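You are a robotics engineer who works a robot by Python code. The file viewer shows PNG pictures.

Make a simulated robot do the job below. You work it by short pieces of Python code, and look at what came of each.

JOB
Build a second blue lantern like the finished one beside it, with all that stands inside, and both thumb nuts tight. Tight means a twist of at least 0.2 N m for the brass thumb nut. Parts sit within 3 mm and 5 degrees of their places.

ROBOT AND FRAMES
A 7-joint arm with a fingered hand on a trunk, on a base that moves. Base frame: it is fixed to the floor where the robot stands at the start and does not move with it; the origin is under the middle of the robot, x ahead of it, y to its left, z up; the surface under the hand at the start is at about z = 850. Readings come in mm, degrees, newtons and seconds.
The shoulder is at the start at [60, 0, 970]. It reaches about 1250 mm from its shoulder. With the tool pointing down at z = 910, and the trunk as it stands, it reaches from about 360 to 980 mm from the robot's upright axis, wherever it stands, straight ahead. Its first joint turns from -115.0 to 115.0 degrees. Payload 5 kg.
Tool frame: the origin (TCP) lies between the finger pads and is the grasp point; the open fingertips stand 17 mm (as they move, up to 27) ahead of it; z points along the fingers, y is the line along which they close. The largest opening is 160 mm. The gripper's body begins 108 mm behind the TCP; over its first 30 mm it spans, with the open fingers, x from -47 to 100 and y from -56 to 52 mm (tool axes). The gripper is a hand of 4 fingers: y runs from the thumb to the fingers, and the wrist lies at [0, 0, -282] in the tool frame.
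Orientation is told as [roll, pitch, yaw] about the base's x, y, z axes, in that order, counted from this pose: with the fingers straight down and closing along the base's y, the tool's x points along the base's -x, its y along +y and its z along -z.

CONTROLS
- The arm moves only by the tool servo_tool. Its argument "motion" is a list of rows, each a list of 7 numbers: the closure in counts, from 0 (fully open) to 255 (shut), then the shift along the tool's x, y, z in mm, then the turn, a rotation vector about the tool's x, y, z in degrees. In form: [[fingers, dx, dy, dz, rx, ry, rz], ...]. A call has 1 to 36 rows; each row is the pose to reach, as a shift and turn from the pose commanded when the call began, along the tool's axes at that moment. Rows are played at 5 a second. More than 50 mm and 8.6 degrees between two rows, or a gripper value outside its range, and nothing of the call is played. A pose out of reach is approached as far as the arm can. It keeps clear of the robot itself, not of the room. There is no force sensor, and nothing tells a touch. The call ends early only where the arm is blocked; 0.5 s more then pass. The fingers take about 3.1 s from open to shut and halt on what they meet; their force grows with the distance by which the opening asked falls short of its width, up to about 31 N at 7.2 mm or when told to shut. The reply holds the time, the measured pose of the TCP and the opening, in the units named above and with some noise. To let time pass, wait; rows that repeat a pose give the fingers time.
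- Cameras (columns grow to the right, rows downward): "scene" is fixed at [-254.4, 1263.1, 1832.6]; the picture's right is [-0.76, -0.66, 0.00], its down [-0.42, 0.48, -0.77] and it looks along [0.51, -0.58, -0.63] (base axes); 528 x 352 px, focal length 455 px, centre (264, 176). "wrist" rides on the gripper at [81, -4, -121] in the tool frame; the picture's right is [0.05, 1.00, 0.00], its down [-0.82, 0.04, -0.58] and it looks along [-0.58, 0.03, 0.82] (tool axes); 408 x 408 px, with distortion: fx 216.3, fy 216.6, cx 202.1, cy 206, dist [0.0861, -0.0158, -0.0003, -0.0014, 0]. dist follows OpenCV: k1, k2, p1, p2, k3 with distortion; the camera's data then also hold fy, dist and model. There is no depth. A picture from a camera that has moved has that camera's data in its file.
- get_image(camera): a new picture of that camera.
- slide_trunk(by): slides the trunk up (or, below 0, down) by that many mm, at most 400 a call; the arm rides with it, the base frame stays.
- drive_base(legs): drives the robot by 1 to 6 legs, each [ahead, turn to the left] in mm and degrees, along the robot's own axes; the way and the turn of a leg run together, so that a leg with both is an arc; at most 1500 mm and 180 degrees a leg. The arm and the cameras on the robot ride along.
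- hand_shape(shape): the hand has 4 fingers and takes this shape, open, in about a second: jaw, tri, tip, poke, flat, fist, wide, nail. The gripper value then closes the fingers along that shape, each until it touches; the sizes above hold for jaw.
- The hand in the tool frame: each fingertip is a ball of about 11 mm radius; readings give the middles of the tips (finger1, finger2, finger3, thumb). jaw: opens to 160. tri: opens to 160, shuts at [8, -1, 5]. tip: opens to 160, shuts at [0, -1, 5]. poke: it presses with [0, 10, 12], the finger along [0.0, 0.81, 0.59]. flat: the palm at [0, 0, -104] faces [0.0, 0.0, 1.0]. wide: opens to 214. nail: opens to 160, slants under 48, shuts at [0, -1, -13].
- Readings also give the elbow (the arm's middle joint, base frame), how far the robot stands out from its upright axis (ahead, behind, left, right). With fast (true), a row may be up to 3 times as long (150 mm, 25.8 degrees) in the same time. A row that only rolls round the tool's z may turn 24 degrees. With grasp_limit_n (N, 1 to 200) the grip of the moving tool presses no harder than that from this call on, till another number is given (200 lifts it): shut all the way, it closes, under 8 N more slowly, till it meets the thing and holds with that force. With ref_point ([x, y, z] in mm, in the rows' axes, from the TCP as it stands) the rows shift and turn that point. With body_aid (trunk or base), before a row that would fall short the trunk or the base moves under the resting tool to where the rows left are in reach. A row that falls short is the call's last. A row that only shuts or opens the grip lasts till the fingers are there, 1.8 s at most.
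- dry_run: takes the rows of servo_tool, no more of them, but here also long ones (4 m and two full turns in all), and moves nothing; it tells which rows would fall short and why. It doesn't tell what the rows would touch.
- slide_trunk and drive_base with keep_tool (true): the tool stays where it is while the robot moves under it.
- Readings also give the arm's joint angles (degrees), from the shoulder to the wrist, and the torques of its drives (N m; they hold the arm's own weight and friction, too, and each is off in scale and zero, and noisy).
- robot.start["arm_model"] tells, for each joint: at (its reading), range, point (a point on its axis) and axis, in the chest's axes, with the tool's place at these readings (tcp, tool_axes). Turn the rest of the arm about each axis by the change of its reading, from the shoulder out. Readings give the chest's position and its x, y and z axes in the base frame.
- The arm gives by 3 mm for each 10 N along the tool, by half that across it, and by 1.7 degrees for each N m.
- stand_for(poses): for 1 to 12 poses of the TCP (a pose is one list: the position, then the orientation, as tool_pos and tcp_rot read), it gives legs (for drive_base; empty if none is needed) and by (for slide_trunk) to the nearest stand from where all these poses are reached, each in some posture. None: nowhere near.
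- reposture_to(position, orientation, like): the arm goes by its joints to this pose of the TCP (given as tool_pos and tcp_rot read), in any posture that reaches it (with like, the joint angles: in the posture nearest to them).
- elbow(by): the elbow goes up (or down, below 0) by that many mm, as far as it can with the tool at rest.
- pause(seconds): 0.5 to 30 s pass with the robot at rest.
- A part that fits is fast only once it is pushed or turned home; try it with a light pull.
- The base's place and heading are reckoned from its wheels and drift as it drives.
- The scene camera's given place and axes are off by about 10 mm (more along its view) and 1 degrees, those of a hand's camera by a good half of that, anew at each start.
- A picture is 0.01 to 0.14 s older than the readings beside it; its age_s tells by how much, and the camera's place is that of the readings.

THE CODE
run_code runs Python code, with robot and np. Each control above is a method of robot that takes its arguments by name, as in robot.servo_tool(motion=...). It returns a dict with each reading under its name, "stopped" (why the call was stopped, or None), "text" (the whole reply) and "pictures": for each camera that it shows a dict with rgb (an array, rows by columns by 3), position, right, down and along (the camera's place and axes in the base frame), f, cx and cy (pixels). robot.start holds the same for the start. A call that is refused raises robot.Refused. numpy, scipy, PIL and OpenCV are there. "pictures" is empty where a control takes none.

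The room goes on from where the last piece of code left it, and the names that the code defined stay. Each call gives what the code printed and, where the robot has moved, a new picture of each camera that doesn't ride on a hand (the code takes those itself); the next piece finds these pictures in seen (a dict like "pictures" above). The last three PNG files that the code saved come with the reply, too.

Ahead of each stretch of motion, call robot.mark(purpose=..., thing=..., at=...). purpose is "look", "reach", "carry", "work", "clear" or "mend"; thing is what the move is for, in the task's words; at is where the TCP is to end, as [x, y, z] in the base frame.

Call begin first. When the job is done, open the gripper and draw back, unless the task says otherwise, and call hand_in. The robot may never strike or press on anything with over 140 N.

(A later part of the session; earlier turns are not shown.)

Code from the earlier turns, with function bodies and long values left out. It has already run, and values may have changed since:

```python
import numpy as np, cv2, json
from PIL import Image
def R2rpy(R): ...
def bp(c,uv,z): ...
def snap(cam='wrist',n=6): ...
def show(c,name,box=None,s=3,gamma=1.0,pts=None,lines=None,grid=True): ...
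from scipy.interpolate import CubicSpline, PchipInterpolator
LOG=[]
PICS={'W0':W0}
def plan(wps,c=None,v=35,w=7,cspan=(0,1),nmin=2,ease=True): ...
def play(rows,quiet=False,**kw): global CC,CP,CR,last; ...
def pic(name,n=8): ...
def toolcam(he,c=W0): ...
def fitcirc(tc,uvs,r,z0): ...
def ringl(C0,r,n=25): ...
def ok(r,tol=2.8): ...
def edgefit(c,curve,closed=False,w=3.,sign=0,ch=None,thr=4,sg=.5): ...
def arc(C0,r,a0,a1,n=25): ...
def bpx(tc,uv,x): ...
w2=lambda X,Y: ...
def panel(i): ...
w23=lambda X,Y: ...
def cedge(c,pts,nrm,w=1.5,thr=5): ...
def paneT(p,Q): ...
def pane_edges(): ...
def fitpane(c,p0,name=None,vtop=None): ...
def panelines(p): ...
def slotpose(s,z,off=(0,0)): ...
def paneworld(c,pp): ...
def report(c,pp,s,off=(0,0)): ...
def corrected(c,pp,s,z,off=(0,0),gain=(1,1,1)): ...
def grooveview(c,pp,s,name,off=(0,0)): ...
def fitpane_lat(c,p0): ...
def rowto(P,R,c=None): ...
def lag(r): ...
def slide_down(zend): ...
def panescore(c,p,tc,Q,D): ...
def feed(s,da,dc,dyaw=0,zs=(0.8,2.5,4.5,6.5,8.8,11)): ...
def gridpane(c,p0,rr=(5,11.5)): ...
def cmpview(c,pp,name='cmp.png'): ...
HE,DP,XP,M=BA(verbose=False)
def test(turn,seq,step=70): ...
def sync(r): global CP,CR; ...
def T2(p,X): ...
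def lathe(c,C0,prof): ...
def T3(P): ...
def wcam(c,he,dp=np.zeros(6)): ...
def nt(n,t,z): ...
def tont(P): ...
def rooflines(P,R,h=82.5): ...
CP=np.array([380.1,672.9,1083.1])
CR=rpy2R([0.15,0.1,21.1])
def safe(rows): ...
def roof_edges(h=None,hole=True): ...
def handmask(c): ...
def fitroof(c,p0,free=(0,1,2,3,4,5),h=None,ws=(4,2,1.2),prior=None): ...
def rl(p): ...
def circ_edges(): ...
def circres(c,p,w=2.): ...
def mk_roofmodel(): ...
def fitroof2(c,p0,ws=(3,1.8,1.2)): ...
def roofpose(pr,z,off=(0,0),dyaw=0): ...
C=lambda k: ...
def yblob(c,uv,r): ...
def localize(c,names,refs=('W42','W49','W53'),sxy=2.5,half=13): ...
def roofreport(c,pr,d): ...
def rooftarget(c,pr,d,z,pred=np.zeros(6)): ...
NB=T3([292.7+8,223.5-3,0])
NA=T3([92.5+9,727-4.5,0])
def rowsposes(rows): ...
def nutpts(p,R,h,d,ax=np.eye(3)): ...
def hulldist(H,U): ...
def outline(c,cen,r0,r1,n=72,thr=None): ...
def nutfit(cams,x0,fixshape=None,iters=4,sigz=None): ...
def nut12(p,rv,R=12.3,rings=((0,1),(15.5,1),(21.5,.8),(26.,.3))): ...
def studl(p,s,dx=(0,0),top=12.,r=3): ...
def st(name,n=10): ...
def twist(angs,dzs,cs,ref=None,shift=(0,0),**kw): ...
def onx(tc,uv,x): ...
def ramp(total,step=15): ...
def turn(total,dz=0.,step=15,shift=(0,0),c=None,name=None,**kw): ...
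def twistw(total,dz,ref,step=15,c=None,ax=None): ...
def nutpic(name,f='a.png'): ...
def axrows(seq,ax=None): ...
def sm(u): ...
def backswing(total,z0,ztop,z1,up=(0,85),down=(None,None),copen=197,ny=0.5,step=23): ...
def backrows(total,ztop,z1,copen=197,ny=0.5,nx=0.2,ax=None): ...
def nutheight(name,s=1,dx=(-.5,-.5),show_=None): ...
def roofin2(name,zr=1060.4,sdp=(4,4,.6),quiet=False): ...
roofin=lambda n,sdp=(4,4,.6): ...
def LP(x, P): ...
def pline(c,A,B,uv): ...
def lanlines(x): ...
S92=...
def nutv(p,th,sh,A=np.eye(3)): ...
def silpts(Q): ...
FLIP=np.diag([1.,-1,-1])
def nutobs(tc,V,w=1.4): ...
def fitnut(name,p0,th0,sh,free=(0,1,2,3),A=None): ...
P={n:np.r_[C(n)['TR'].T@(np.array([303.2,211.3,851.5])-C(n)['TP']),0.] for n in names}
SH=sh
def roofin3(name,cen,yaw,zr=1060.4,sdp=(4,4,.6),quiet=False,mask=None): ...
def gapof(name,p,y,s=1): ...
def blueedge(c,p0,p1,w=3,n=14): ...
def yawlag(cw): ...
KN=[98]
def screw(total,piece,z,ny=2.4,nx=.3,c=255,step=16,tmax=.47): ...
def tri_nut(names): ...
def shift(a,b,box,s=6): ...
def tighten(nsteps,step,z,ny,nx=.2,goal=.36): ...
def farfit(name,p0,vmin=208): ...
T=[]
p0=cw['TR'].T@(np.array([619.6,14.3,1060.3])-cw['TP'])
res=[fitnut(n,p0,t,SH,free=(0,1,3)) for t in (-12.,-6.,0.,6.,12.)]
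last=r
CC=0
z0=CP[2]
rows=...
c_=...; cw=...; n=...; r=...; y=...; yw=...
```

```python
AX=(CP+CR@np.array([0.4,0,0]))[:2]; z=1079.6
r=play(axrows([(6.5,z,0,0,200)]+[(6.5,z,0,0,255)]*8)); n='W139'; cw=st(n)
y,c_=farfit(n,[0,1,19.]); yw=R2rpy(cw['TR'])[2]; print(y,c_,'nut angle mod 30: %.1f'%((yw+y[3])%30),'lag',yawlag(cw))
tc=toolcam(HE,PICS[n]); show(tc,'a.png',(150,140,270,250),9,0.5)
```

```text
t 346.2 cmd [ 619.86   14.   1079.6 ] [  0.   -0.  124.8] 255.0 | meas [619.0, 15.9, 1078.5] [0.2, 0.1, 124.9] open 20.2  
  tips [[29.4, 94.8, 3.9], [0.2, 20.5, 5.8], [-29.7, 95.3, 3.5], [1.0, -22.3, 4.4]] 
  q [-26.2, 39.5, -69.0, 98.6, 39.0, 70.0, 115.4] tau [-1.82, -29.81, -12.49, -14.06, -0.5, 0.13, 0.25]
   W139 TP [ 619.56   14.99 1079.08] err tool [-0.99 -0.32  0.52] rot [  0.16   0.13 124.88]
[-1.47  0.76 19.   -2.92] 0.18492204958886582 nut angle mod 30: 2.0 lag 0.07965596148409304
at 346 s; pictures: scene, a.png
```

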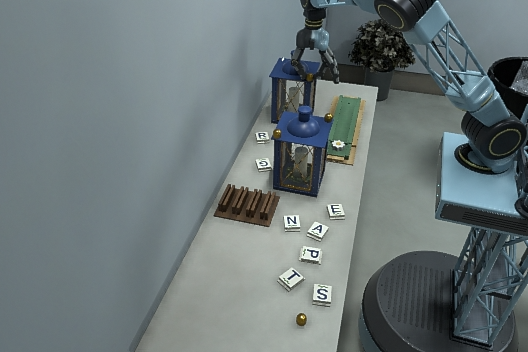

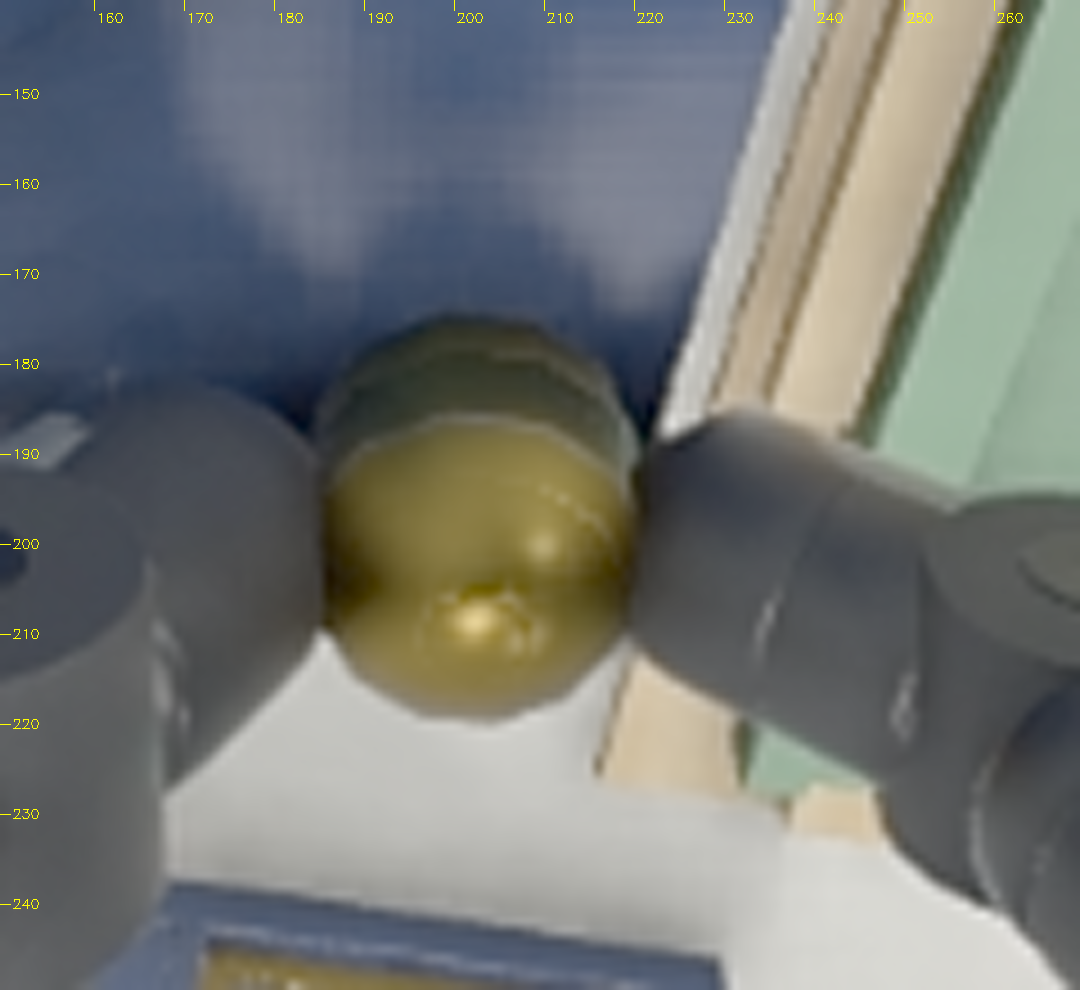

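```python
AX=(CP+CR@np.array([-0.3,0.3,0]))[:2]; KN[0]=140
def tighten2(nsteps,step,z,nx,ny,goal=.33,zero=.2):
    names=[]
    for i in range(nsteps):
        r=play(axrows([(step,z,nx,ny,255)]),quiet=True); tq=[r['joint torques'][6]-zero]
        n='W%d'%KN[0]; KN[0]+=1; pic(n,10); cw=C(n); names.append(n)
        e=CR.T@(cw['TP']-CP); tips=r['fingertips']; y,c_=farfit(n,[0,1,19.]); yw=R2rpy(cw['TR'])[2]
        print(n,'yaw %.1f'%yw,'z %.2f'%cw['TP'][2],'err',np.round(e,1),'lag %.2f'%yawlag(cw),'twist %.2f'%tq[0],'nut',np.round(y,1),'angle %.1f'%((yw+y[3])%30),'tau',r['joint torques'][:6],'f2',tips[1][1:],'th',tips[3][1:])
        if r['stopped'] or tq[0]>goal or np.linalg.norm(e[:2])>2.8: print('HALT'); break
    return names
names=['W139']+tighten2(3,7,1079.6,-.3,.3)
ims=[nutpic(n) for n in names[-4:]]; ims+=ims[:1]*(4-len(ims)); Image.fromarray(np.vstack([np.hstack(ims[:2]),np.hstack(ims[2:4])])).save('a.png')
```

```text
W140 yaw 118.2 z 1078.66 err [-0.6  0.1  0.9] lag 0.37 twist 0.23 nut [-1.4  0.4 19.   0.8] angle 29.0 tau [-1.21, -29.59, -13.57, -13.5, -0.68, 0.39] f2 [19.2, 6.0] th [-22.3, 4.4]
W141 yaw 111.5 z 1078.89 err [-1.   0.2  0.7] lag 0.65 twist 0.17 nut [-1.8  0.1 19.   5.5] angle 26.9 tau [-0.59, -29.43, -13.81, -12.83, -0.65, 0.34] f2 [19.2, 6.0] th [-22.3, 4.4]
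W142 yaw 104.5 z 1078.55 err [-0.5  0.6  1.1] lag 0.73 twist 0.23 nut [-1.6  0.3 19.   7.3] angle 21.8 tau [-2.75, -30.87, -13.92, -15.57, 0.36, 0.43] f2 [19.2, 6.0] th [-22.3, 4.4]
at 348 s; pictures: scene, a.png
```

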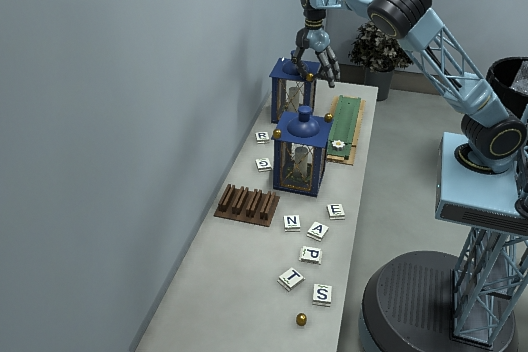

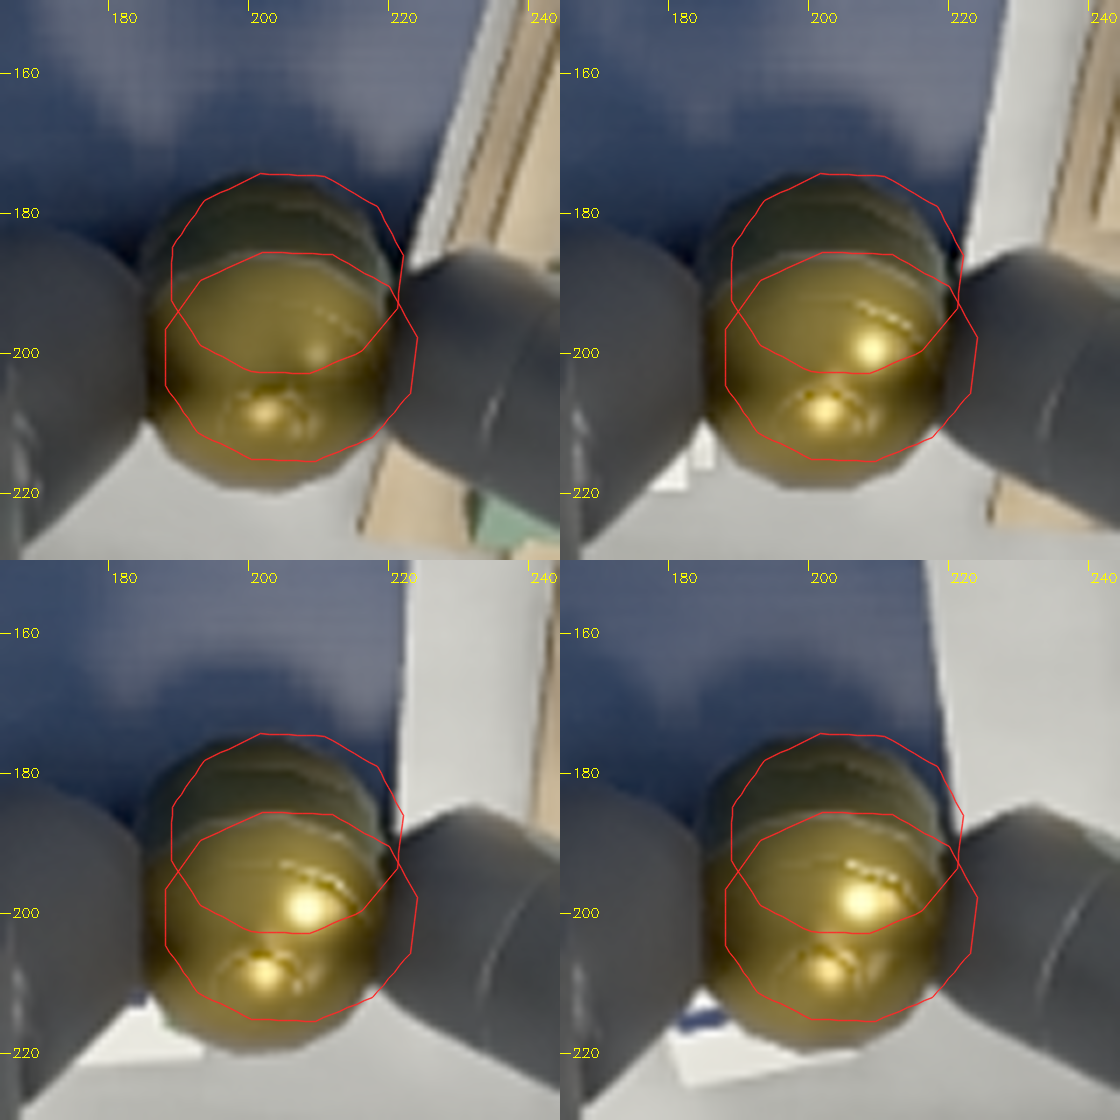

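```python
def avgtq(k=4,zero=.2):
    global last
    T=[last['joint torques']]
    for i in range(k): last=robot.pause(seconds=0.5); T.append(last['joint torques'])
    T=np.array(T); print('tau7',T[:,6],'twist %.3f'%(T[:,6].mean()-zero),'others',T.mean(0)[:6]); return T[:,6].mean()-zero
names=tighten2(1,13,1079.6,-.3,.3); avgtq(3)
nutpic(names[-1]);
```

```text
W143 yaw 91.2 z 1079.76 err [-1.5  0.8 -0.2] lag 0.41 twist 0.14 nut [ 1.3  0.5 19.  -1.2] angle 0.0 tau [0.94, -30.56, -16.93, -12.51, -1.2, -0.39] f2 [19.2, 6.0] th [-22.3, 4.4]
tau7 [0.34 0.41 0.44 0.36] twist 0.187 others [ -0.27 -30.98 -16.25 -13.4   -0.71  -0.42]
at 351 s; pictures: scene, a.png
```

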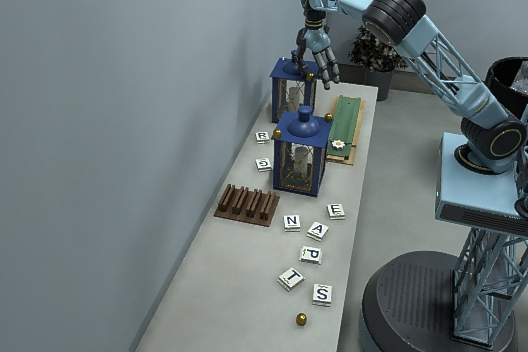

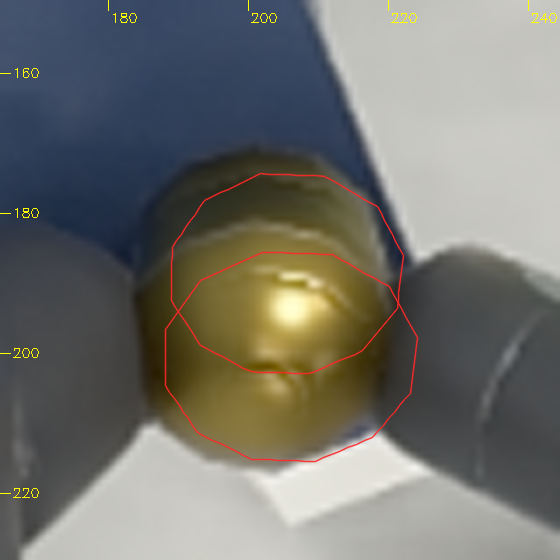

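```python
AX=np.array([619.6,14.4]); z0=CP[2]
r=play([[209.,0,0,0,0,0,0]],quiet=True); print(r['fingertips'],r['joint torques'])
if r['fingertips'][1][1]-r['fingertips'][3][1]>49:
    rows=axrows([(-t,z,nx,ny,c_) for t,z,nx,ny,c_ in ((3,z0+3,0,-.5,205),(11,z0+12,1,-1,198),(19,z0+25,4,-1,188),(27,z0+38,8,-1,170),(35,z0+44,12,-1,150),(42,z0+45,14,-1,130),(44,z0+45,14.3,-1,120))])
    if safe(rows):
        r=play(rows)
        r=robot.hand_shape(shape='jaw'); last=r; CC=0; print(r['fingertips'])
        LOG.append((CP.copy(),CR.copy(),CC,{k:v for k,v in r.items() if k!='pictures'}))
        n='W144'; cw=st(n); p0=cw['TR'].T@(np.array([619.6,14.3,1060.3])-cw['TP'])
        res=[fitnut(n,p0,t,SH,free=(0,1,3)) for t in (-12.,-6.,0.,6.,12.)]
        for o in res: print(o[0],round(o[2],3),'angle',(R2rpy(cw['TR'])[2]+o[0][3])%30)
        show(cw,'a.png',None,2.5,.7)
```

```text
[[29.4, 124.0, -14.5], [0.7, 24.2, 6.5], [-29.8, 123.7, -13.8], [0.2, -27.0, 4.1]] [-2.23, -29.62, -13.11, -12.46, 0.04, 0.25, 0.14]
7 every row is in reach
t 354.7 cmd [ 608.81   23.84 1124.6 ] [  0.   -0.  134.8] 120.0 | meas [608.2, 24.3, 1124.9] [0.1, 0.3, 134.7] open 68.9  
  tips [[29.4, 124.0, -14.5], [0.0, 45.9, 7.5], [-30.3, 124.6, -14.9], [-0.5, -47.7, 5.8]] 
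  q [-28.4, 34.7, -69.5, 97.3, 33.9, 72.2, 109.7] tau [-2.84, -26.43, -9.23, -14.3, 0.09, 0.26, 0.22]
[[30.6, 91.1, 6.0], [0.0, 90.2, 6.1], [-29.8, 91.0, 6.4], [0.3, -89.7, 4.8]]
   W144 TP [ 608.63   23.74 1124.42] err tool [-0.06  0.2   0.18] rot [  0.05   0.24 134.76]
[ 15.9    1.13  64.18 -23.56] 0.189 angle 21.19467428540048
[ 15.9    1.13  64.18 -23.53] 0.196 angle 21.22812616631481
[ 15.9    1.13  64.18 -23.87] 0.186 angle 20.89023239574084
[15.9   1.13 64.18 36.3 ] 0.19 angle 21.053976284032615
[15.9   1.13 64.18  6.26] 0.194 angle 21.02091679465383
at 356 s; pictures: scene, a.png
```

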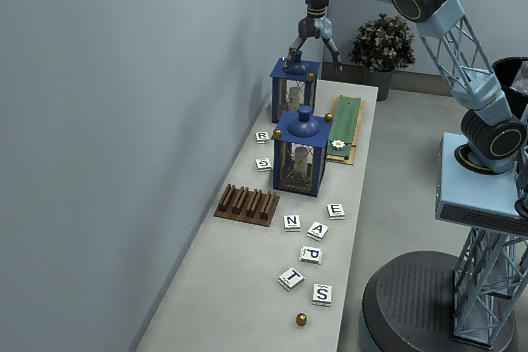

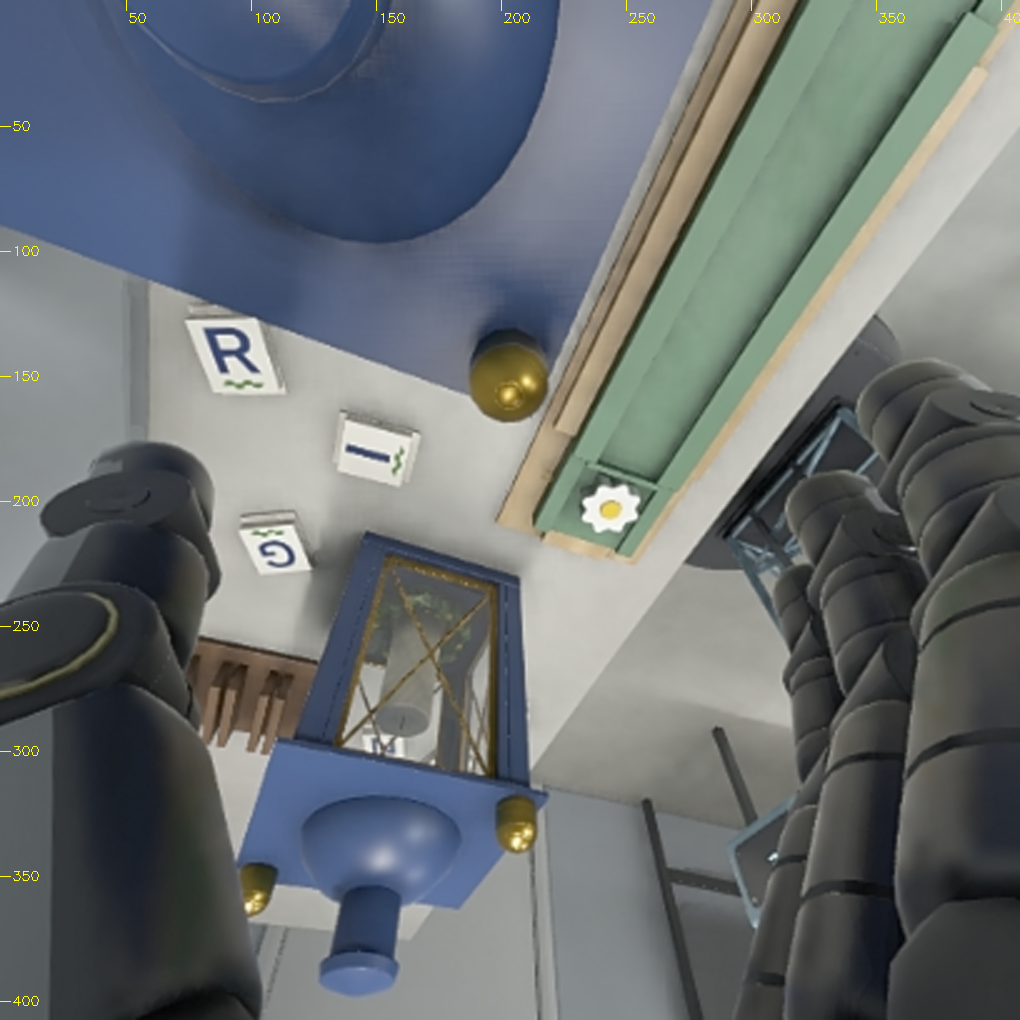

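```python
for n in ('W110','W119','W128','W129','W134','W137','W138','W141','W142','W143','W144'):
    roofin3(n,(710.3,-17),26.0)
S144=snap('scene',12)
show(S144,'a.png',(260,44,330,130),10,0.7); A=np.array(Image.open('a.png'))
show(S92,'a.png',(260,44,330,130),10,0.7)
Image.fromarray(np.hstack([A,np.array(Image.open('a.png'))])).save('a.png')
PICS['S144']=S144; PICS['S92']=S92
print('scene shift left post',shift('S92','S144',(266,70,284,126)),'far corner',shift('S92','S144',(274,53,288,66)),'model',shift('S92','S144',(280,108,330,140)))
```

```text
W110 roof world [ 710.48  -16.19 1060.2 ] [ 0.    0.   26.36] n [37 29 47  0] med px 0.09
W119 roof world [ 710.99  -16.4  1060.23] [ 0.    0.01 26.14] n [37 29 47  0] med px 0.06
W128 roof world [ 711.08  -18.03 1061.08] [ 0.   -0.01 25.96] n [31  8  5  0] med px 0.09
W129 roof world [ 710.17  -16.74 1060.4 ] [-0.   -0.   26.56] n [ 0  0 29  0] med px 0.11
W134 roof world [ 709.61  -17.04 1060.41] [-0.   -0.01 26.18] n [ 8  0 27  0] med px 0.09
W137 roof world [ 707.94  -18.6  1060.41] [ 0.   0.  26.2] n [11  0 40  0] med px 0.06
W138 roof world [ 711.13  -17.34 1060.39] [-0.01 -0.01 26.15] n [ 7  0 30  0] med px 0.11
W141 roof world [ 709.57  -18.3  1060.4 ] [-0.   -0.01 25.1 ] n [16  0 30  0] med px 0.14
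W142 roof world [ 710.13  -17.54 1060.89] [ 0.01 -0.01 26.08] n [18  2 17  0] med px 0.14
W143 roof world [ 708.53  -17.59 1061.55] [-0.   -0.   25.22] n [31  7  0  0] med px 0.31
W144 roof world [ 710.39  -19.   1060.4 ] [-0.   -0.   26.59] n [14  0 42  0] med px 0.07
scene shift left post [ 0.5  -0.17  0.97] far corner [ 0.5  -0.67  0.87] model [0.   0.   0.99]
at 356 s; pictures: a.png
```

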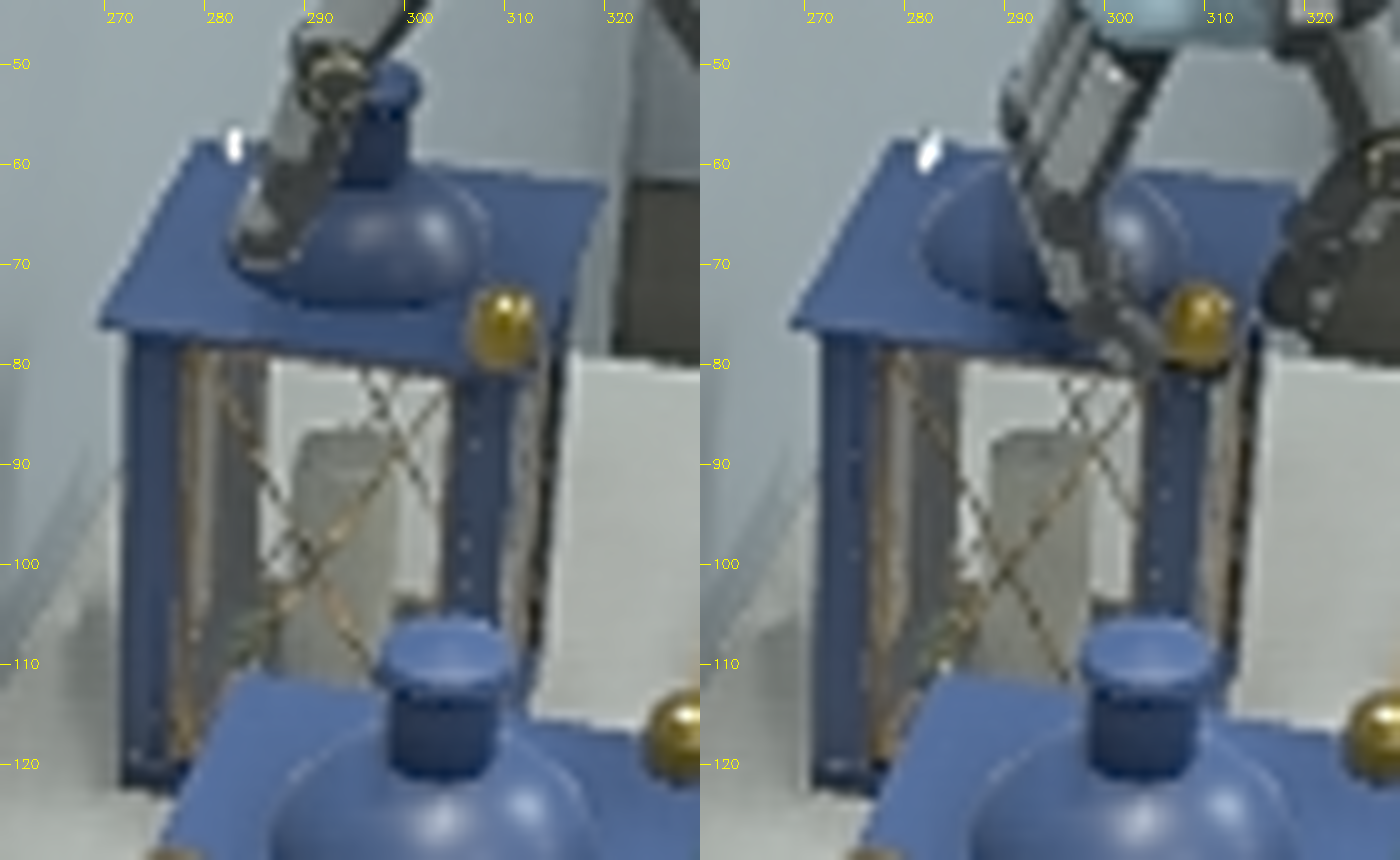

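```python
AX=np.array([619.0,11.9]); z0=CP[2]
r=play([[170.,0,0,0,0,0,0]],quiet=True); print(r['time'],r['fingertips'])
rows=axrows([(t,z,14.3,-1,c_) for t,z,c_ in ((0,z0-1,180),(.5,z0-5,188),(1.5,z0-13,196),(3,z0-25,200),(4.5,z0-36,200),(5.5,z0-42,200),(5.8,1080.6,200))])
if r['opening']<75 and safe(rows):
    r=play(rows); n='W145'; cw=st(n)
    res=[fitnut(n,[14.3,-1,19.8],t,SH,free=(0,1,3)) for t in (0.,12.)]; P[n]=min(res,key=lambda o:o[2])[0]; print(P[n],'angle',(R2rpy(cw['TR'])[2]+P[n][3])%30)
    tc=toolcam(HE,PICS[n]); show(tc,'a.png',(150,130,270,240),9,0.5,lines=[np.r_[v,v[:1]] for v in nutv(P[n][:3],P[n][3],SH,FLIP)[:2]])
```

```text
358.4 [[29.5, 37.6, 7.0], [-0.2, 36.5, 5.2], [-30.0, 36.9, 5.2], [-0.1, -40.0, 4.0]]
7 every row is in reach
t 360.2 cmd [ 609.22   22.38 1080.6 ] [  0.  -0. 129.] 200.0 | meas [608.2, 22.4, 1080.6] [0.2, 0.0, 129.2] open 34.1  
  tips [[30.5, 28.4, 7.6], [-0.1, 27.9, 6.7], [-29.5, 27.4, 6.4], [0.2, -29.3, 4.1]] 
  q [-27.8, 37.8, -68.9, 100.1, 37.6, 69.2, 112.4] tau [-3.4, -27.05, -10.52, -13.61, 0.02, 0.13, 0.23]
   W145 TP [ 608.01   22.2  1080.94] err tool [-0.62  1.06 -0.34] rot [  0.15   0.   129.19]
[15.   -1.07 19.8  14.34] angle 23.536057680433487
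at 360 s; pictures: scene, a.png
```

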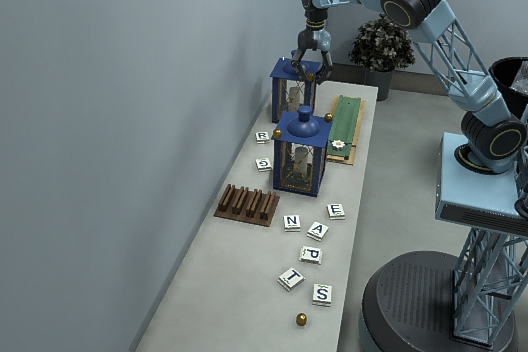

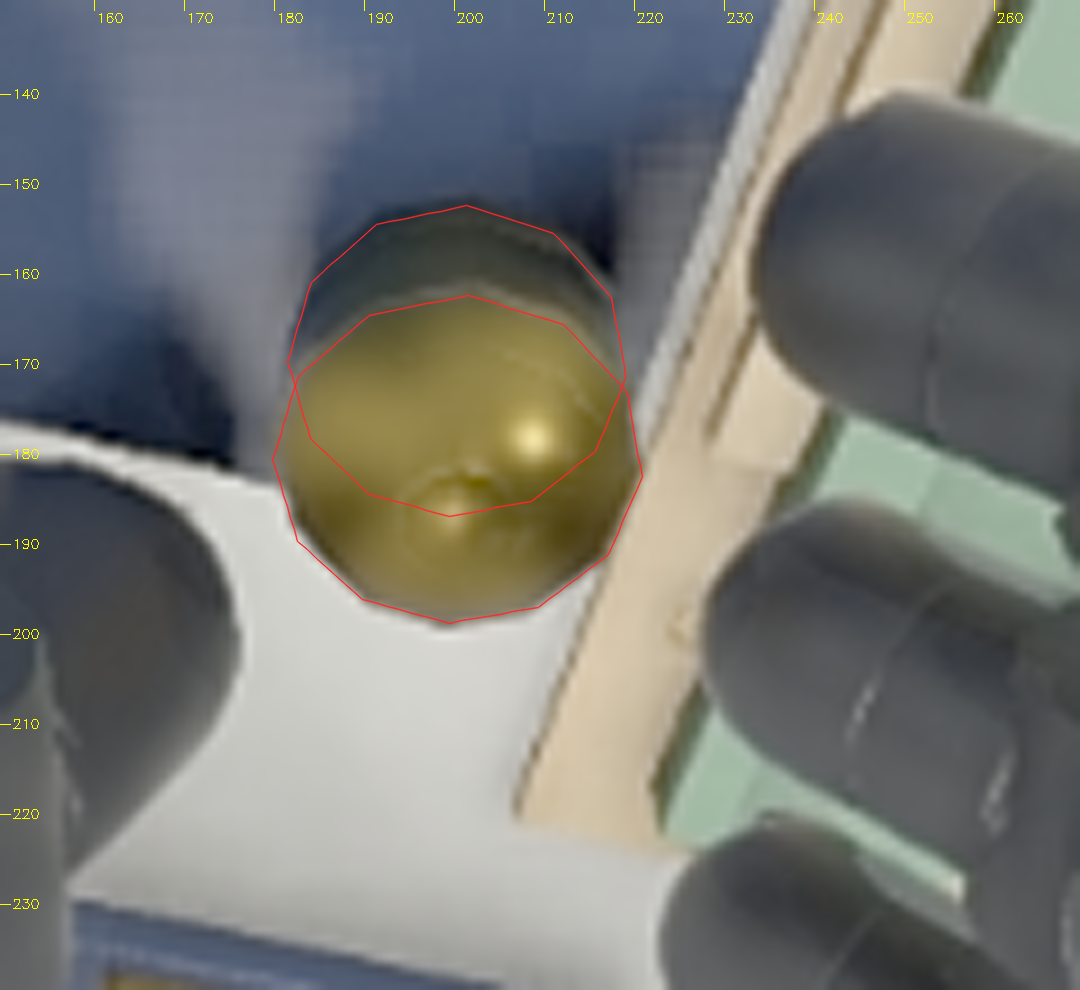

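```python
rows=[[203.,1.1,0,0.5,0,0,0],[255.,1.1,0,0.5,0,0,0]]+[[255.,1.1,y,0.5,0,0,0] for y in (-.3,-.7,-1.1,-1.5,-1.9,-2.2)]
r=play(rows); n='W146'; cw=st(n)
tc=toolcam(HE,PICS[n]); show(tc,'a.png',(150,130,270,240),9,0.5)
```

```text
t 362.5 cmd [ 611.63   22.91 1080.1 ] [  0.  -0. 129.] 255.0 | meas [610.4, 24.0, 1079.5] [0.1, 0.0, 128.9] open 7.3  
  tips [[30.1, 13.0, 7.5], [-0.4, 14.7, 5.9], [-29.3, -3.6, 0.0], [0.1, -16.1, 3.2]] 
  q [-27.6, 38.1, -68.7, 99.8, 37.7, 69.2, 112.6] tau [-1.58, -28.63, -12.17, -14.31, -0.15, -0.47, 0.09]
   W146 TP [ 610.78   23.34 1079.66] err tool [-0.87  0.39  0.44] rot [  0.17   0.09 129.  ]
at 363 s; pictures: scene, a.png
```

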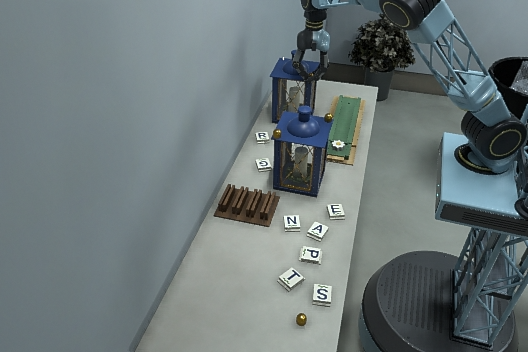

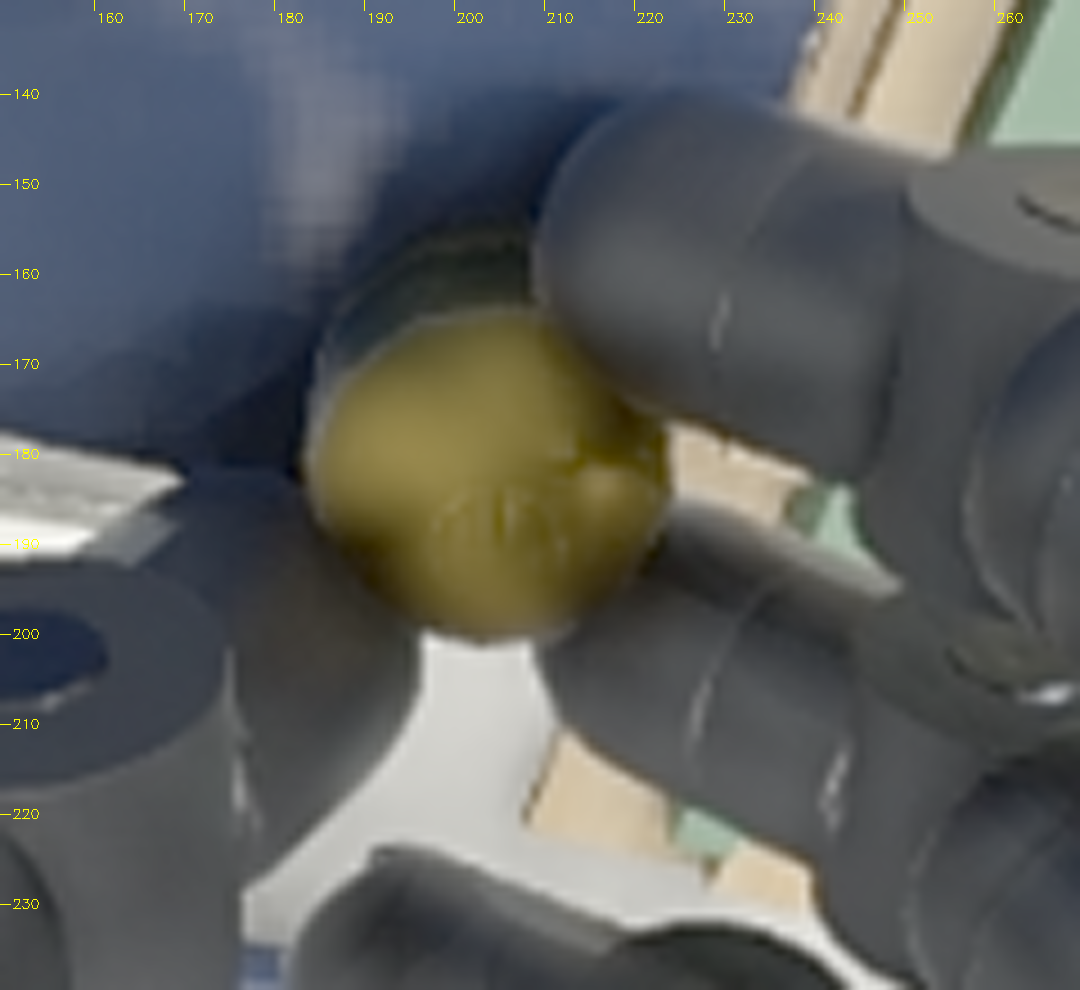

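```python
NX,NY=13.4,1.3; AX=(CP+CR@np.array([NX,NY,0]))[:2]; KN[0]=147
def tighten3(nsteps,step,z,nx,ny,goal=.36,zero=.2):
    names=[]
    for i in range(nsteps):
        r=play(axrows([(step,z,nx,ny,255)]),quiet=True); tq=r['joint torques'][6]-zero
        n='W%d'%KN[0]; KN[0]+=1; pic(n,10); cw=C(n); names.append(n)
        e=CR.T@(cw['TP']-CP); tips=r['fingertips']; yw=R2rpy(cw['TR'])[2]
        print(n,'yaw %.1f'%yw,'z %.2f'%cw['TP'][2],'err',np.round(e,1),'lag %.2f'%yawlag(cw),'twist %.2f'%tq,'tau',r['joint torques'][:6],'f1',tips[0][1:],'f2',tips[1][1:],'th',tips[3][1:])
        if r['stopped'] or tq>goal or np.linalg.norm(e[:2])>3.2 or tips[0][1]<7 or tips[3][1]>-11: print('HALT'); break
    return names
def wpic(n):
    show(toolcam(HE,PICS[n]),'a.png',(165,135,245,215),7,.5); return np.array(Image.open('a.png'))
names=['W146']+tighten3(3,6,1080.1,NX,NY)
ims=[wpic(n) for n in names[-4:]]; ims+=ims[:1]*(4-len(ims)); Image.fromarray(np.vstack([np.hstack(ims[:2]),np.hstack(ims[2:4])])).save('a.png')
```

```text
W147 yaw 123.1 z 1079.77 err [-0.4  0.2  0.3] lag 0.12 twist -0.01 tau [-0.99, -28.03, -12.78, -14.29, -0.56, -0.84] f1 [13.4, 6.1] f2 [16.1, 5.6] th [-14.9, 3.7]
W148 yaw 117.9 z 1079.53 err [-1.3 -0.   0.6] lag 0.87 twist 0.28 tau [-1.75, -29.3, -12.33, -14.5, 0.11, -0.17] f1 [13.0, 6.5] f2 [16.1, 5.6] th [-14.1, 3.0]
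W149 yaw 111.5 z 1079.70 err [-0.8 -0.5  0.4] lag 0.49 twist 0.39 tau [-1.89, -30.75, -14.57, -15.2, 0.08, -0.66] f1 [14.3, 6.8] f2 [15.0, 6.2] th [-14.1, 1.8]
HALT
at 365 s; pictures: scene, a.png
```

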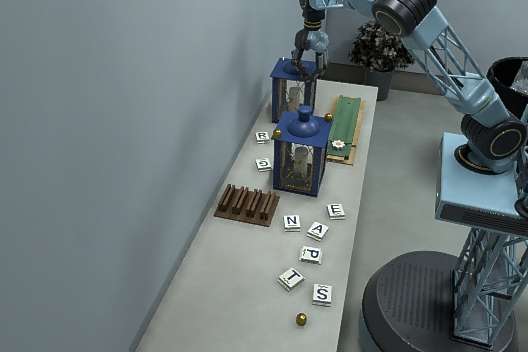

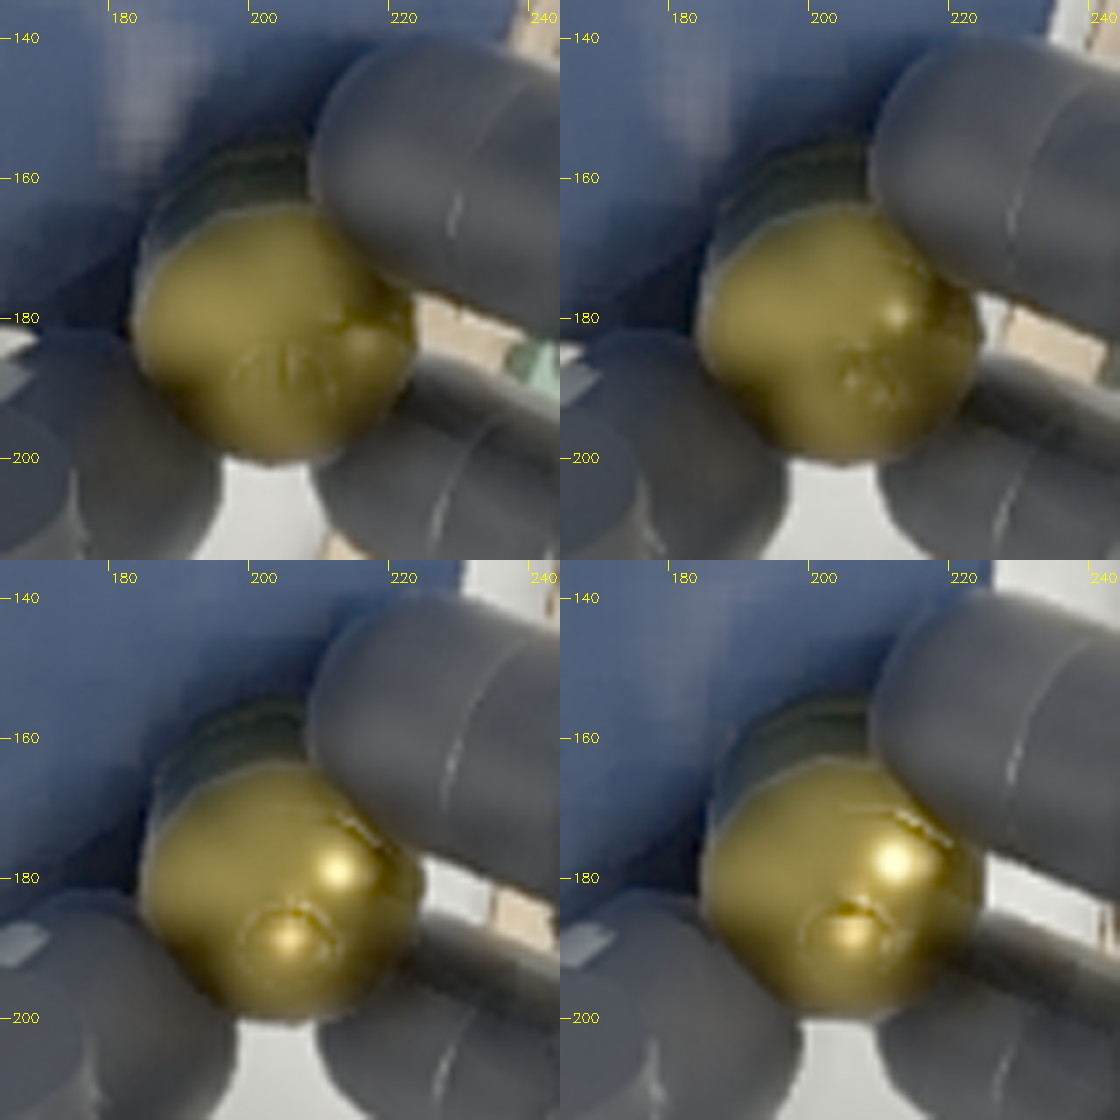

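```python
avgtq(4)
print(last['text'])
```

```text
tau7 [0.59 0.64 0.65 0.62 0.65] twist 0.430 others [ -1.43 -30.58 -14.44 -15.72   0.13  -0.75]
time: 366.9
tool_pos: [615.6, 25.4, 1079.8]
tcp_rot: [0.3, 0.1, 111.5]
opening: 7.0
shape: jaw
fingertips: [[29.5, 13.0, 6.6], [-0.7, 15.0, 6.2], [-29.3, -3.6, 0.0], [0.6, -14.1, 1.8]]
joint angles: [-28.6, 41.0, -71.9, 99.0, 40.8, 71.5, 128.2]
joint torques: [-1.18, -30.41, -14.66, -15.52, 0.13, -0.86, 0.65]
elbow: [216.9, 229.9, 1477.4]
trunk travel left (down, up): [-465.0, 525.0]
robot x, y, heading: [-82.0, -29.8, 23.1]
stands out: [737.0, 310.0, 350.0, 350.0]
chest position: [-80.5, -32.9, 1109.8]
chest axes: [[0.9195, 0.393, -0.0002], [-0.393, 0.9195, -0.0002], [0.0001, 0.0002, 1.0]]
at 367 s; pictures: scene
```

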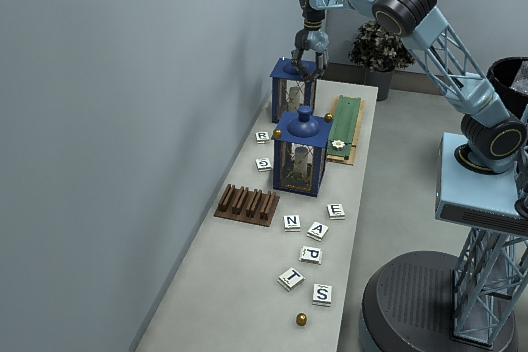

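```python
robot.mark(purpose='clear',thing='brass thumb nut',at=[615,25,1125])
r=play([[192.,0,0,0,0,0,0]]); n='W150'; cw=st(n)
res=[fitnut(n,[14.,1.5,19.6],t,SH,free=(0,1,3)) for t in (-10.,0.,10.)]
for o in res: print(o[0],round(o[2],3),'angle',(R2rpy(cw['TR'])[2]+o[0][3])%30)
tc=toolcam(HE,PICS[n]); show(tc,'a.png',(150,130,270,240),9,0.5)
# nut A from the scene camera, with the error seen at nut B
print('NB est',NB,'true (303.2,211.3)', 'NA',NA)
def poses2rows(wps,c,v=40,w=7.8,cspan=(0,1)): return plan(wps,c=c,v=v,w=w,cspan=cspan)
def yawpath(pts,c=None,v=40,w=7.8,cspan=(0,1)):
    """pts: (x,y,z,cumulative clockwise turn); upright tool"""
    X=np.array([np.r_[CP,0.]]+[np.array(p,float) for p in pts])
    met=lambda D:np.maximum(np.linalg.norm(D[:,:3],axis=1)/v,np.abs(D[:,3])/w)
    s=np.r_[0,np.cumsum(np.maximum(met(np.diff(X,axis=0)),1e-3))]; sp_=PchipInterpolator(s,X,axis=0)
    ss=np.linspace(0,s[-1],600); L=np.r_[0,np.cumsum(met(np.diff(sp_(ss),axis=0))+1e-9)]
    n=int(np.ceil(L[-1]+2)); t=np.linspace(0,1,2001); a=min(.5,2./n); vel=np.minimum(1,np.minimum(t,1-t)/a); u=np.cumsum(vel); u/=u[-1]
    Z=sp_(np.interp(np.interp(np.arange(1,n+1)/n,t,u)*L[-1],L,ss)); Z[-1]=X[-1]
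    c1=CC if c is None else c; cs=CC+(c1-CC)*np.clip((np.arange(1,n+1)/n-cspan[0])/(cspan[1]-cspan[0]),0,1)
    return [[float(round(k))]+[float(x) for x in CR.T@(z[:3]-CP)]+[0.,0.,float(z[3])] for k,z in zip(cs,Z)]
NA2=np.array([NA[0]+1.8,NA[1]-7.6])
rows=yawpath([(CP[0]-1,CP[1]+2,1115,-3),(570,95,1175,-25),(430,285,1188,-68),(280,490,1130,-115),(150,665,1000,-152),(NA2[0],NA2[1],935,-160)],c=178)
print(robot.dry_run(motion=rows)['text'][:900])
```

```text
t 369.4 cmd [ 615.46   24.66 1080.1 ] [  0.  -0. 111.] 192.0 | meas [615.4, 26.0, 1081.2] [0.2, 0.1, 110.8] open 40.3  
  tips [[30.0, 30.4, 6.1], [-0.2, 31.4, 6.3], [-29.9, 30.2, 6.2], [-1.0, -31.4, 4.2]] 
  q [-28.7, 41.0, -72.1, 99.0, 40.9, 71.5, 128.7] tau [-2.4, -27.46, -11.37, -13.38, -0.1, 0.28, 0.29]
   W150 TP [ 615.04   25.22 1080.46] err tool [-0.67  0.19 -0.36] rot [  0.14   0.2  110.83]
[14.22  0.9  19.6  -0.69] 0.207 angle 20.14373757540244
[14.22  0.9  19.6  -0.53] 0.237 angle 20.301019097393194
[14.22  0.9  19.6  -0.49] 0.238 angle 20.34308769841418
NB est [301.4  218.94   0.  ] true (303.2,211.3) NA [104.35 721.79   0.  ]
every row is in reach
fingertips at the last pose, as now bent (base frame): [[136.0, 745.0, 927.0], [138.0, 715.0, 927.0], [137.0, 685.0, 927.0], [75.0, 714.0, 929.0]]
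at 369 s; pictures: scene, a.png
```

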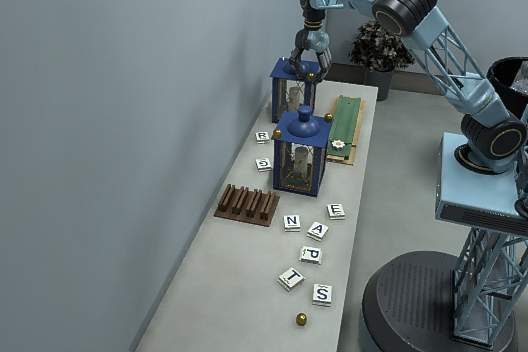

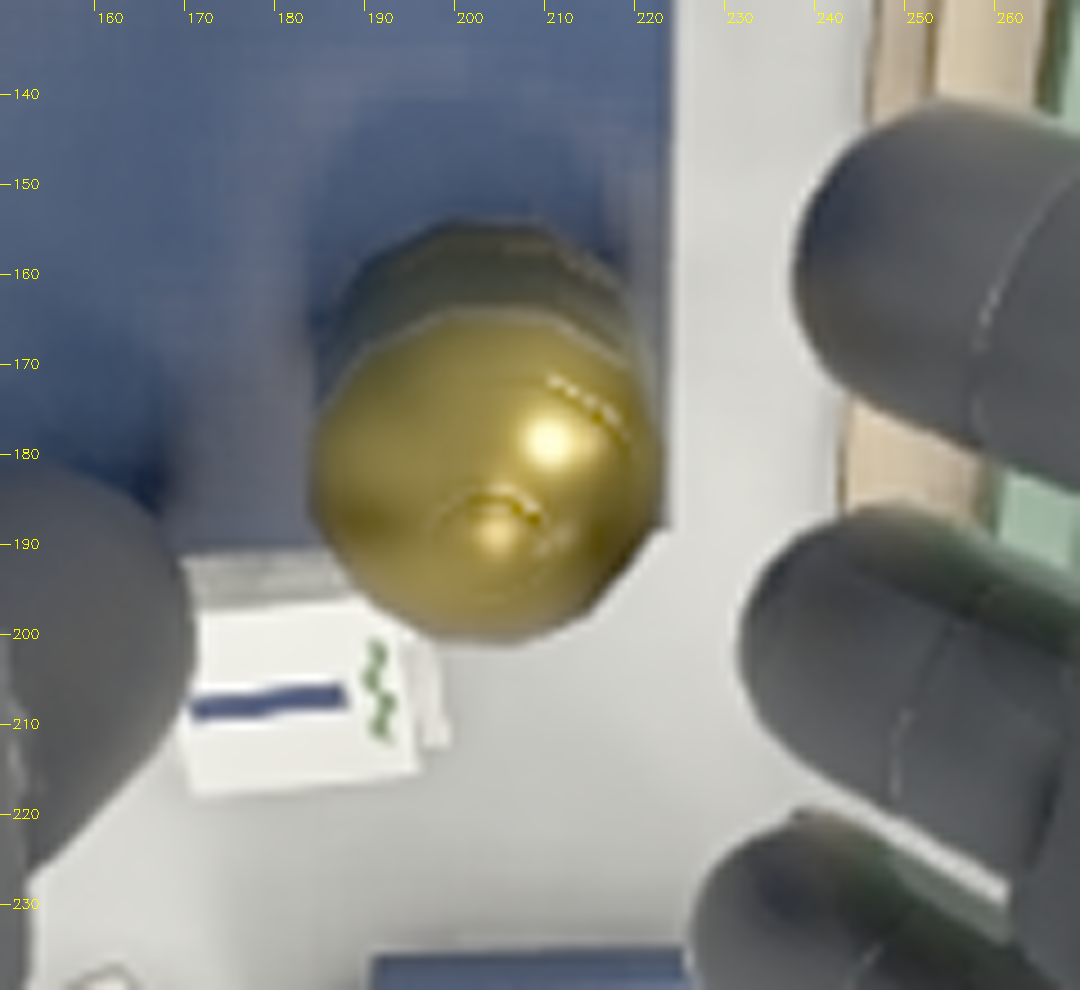

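```python
robot.mark(purpose='reach',thing='second brass thumb nut',at=[float(NA2[0]),float(NA2[1]),870])
for P_,R_ in rowsposes(rows)[:14]: print(np.round(P_),np.round(R2rpy(R_)[2]),end=' | ')
if safe(rows):
    r=play(rows,grasp_limit_n=20); n='W151'; cw=st(n)
    show(cw,'a.png',None,2.5,.8,pts=[[NA2[0],NA2[1],852],[NA2[0],NA2[1],877]])
```

```text
[ 615.   25. 1090.] 112.0 | [ 614.   28. 1120.] 115.0 | [ 601.   48. 1150.] 123.0 | [ 584.   75. 1168.] 130.0 | [ 565.  103. 1176.] 138.0 | [ 543.  134. 1180.] 146.0 | [ 519.  166. 1183.] 153.0 | [ 495.  198. 1185.] 160.0 | [ 471.  230. 1187.] 167.0 | [ 447.  262. 1188.] 174.0 | [ 424.  294. 1188.] -179.0 | [ 400.  326. 1185.] -172.0 | [ 377.  358. 1178.] -164.0 | [ 354.  389. 1169.] -157.0 | 27 every row is in reach
t 375.2 cmd [106.15 714.19 935.  ] [ -0.   0. -89.] 178.0 | meas [106.5, 715.6, 932.0] [0.0, -0.6, -89.0] open 48.5  
  tips [[29.9, 33.8, 5.9], [-0.5, 34.7, 6.3], [-30.1, 33.6, 6.3], [0.1, -37.1, 3.4]] 
  q [-78.7, 44.2, -33.6, 88.7, 27.6, 56.0, 58.9] tau [-2.44, -39.1, -6.6, -13.59, -0.03, 0.02, 0.14]
   W151 TP [106.18 715.3  932.94] err tool [1.11 0.05 2.06] rot [ -0.02  -0.53 -89.05]
at 375 s; pictures: scene, a.png
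```

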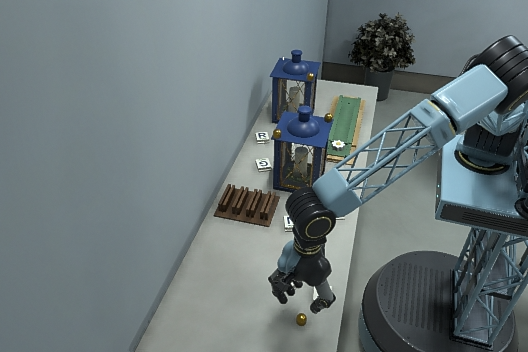

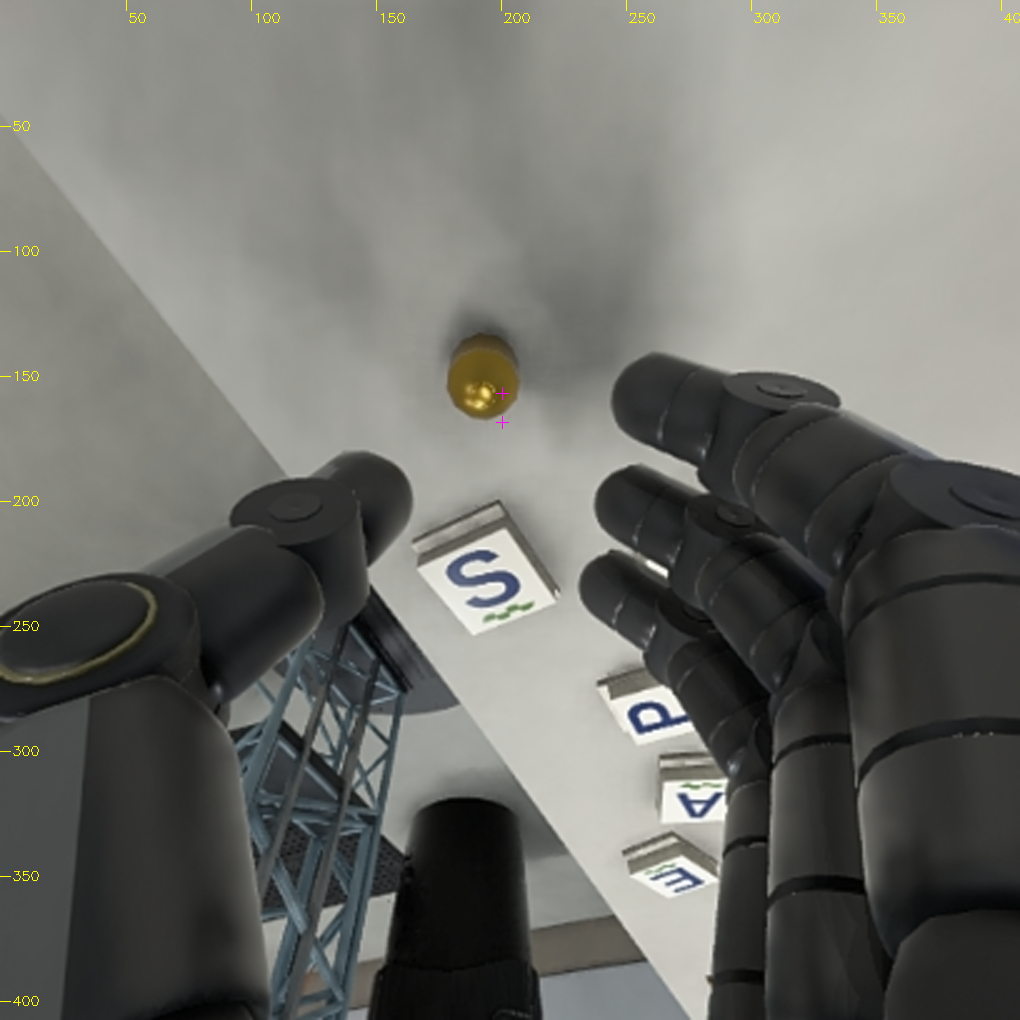

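```python
n='W151'; cw=C(n); p0=cw['TR'].T@(bp(cw,np.array([[193,150]]),864.)-[0,0,12.5]-cw['TP']); print(p0)
for free in ((0,1,3),(0,1,2,3)):
    res=[fitnut(n,p0,t,SH,free=free) for t in (-10.,0.,10.)]
    for o in res: print(o[0],round(o[2],3),'world',cw['TP']+cw['TR']@o[0][:3],'angle',(R2rpy(cw['TR'])[2]+o[0][3])%30)
    if len(free)==3: P[n]=min(res,key=lambda o:o[2])[0]
print('S tile corners',bp(cw,np.array([[198.5,200.5],[165,215.5],[223,238]]),852.))
tc=toolcam(HE,PICS[n]); show(tc,'a.png',(170,125,216,175),16,0.6,lines=[np.r_[v,v[:1]] for v in nutv(P[n][:3],P[n][3],SH,FLIP)[:2]])
```

```text
[10.65 -7.17 81.34]
[ 8.67 -7.26 81.34 -5.78] 0.146 world [ 98.76 723.09 851.52] angle 25.172538467210742
[ 8.67 -7.25 81.34 -5.75] 0.146 world [ 98.77 723.1  851.52] angle 25.196970046345527
[ 8.67 -7.25 81.34 24.22] 0.146 world [ 98.77 723.09 851.52] angle 25.17537294543341
[ 9.09 -7.21 80.14 -6.11] 0.145 world [ 98.81 723.53 852.72] angle 24.8460235435478
[ 9.09 -7.21 80.15 -6.04] 0.144 world [ 98.81 723.53 852.71] angle 24.911702848116022
[ 9.1  -7.2  80.12 23.92] 0.141 world [ 98.81 723.54 852.74] angle 24.876026234219964
S tile corners [[106.8  663.58 852.  ]
 [ 69.53 640.62 852.  ]
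 [140.35 608.73 852.  ]]
at 375 s; pictures: a.png
```

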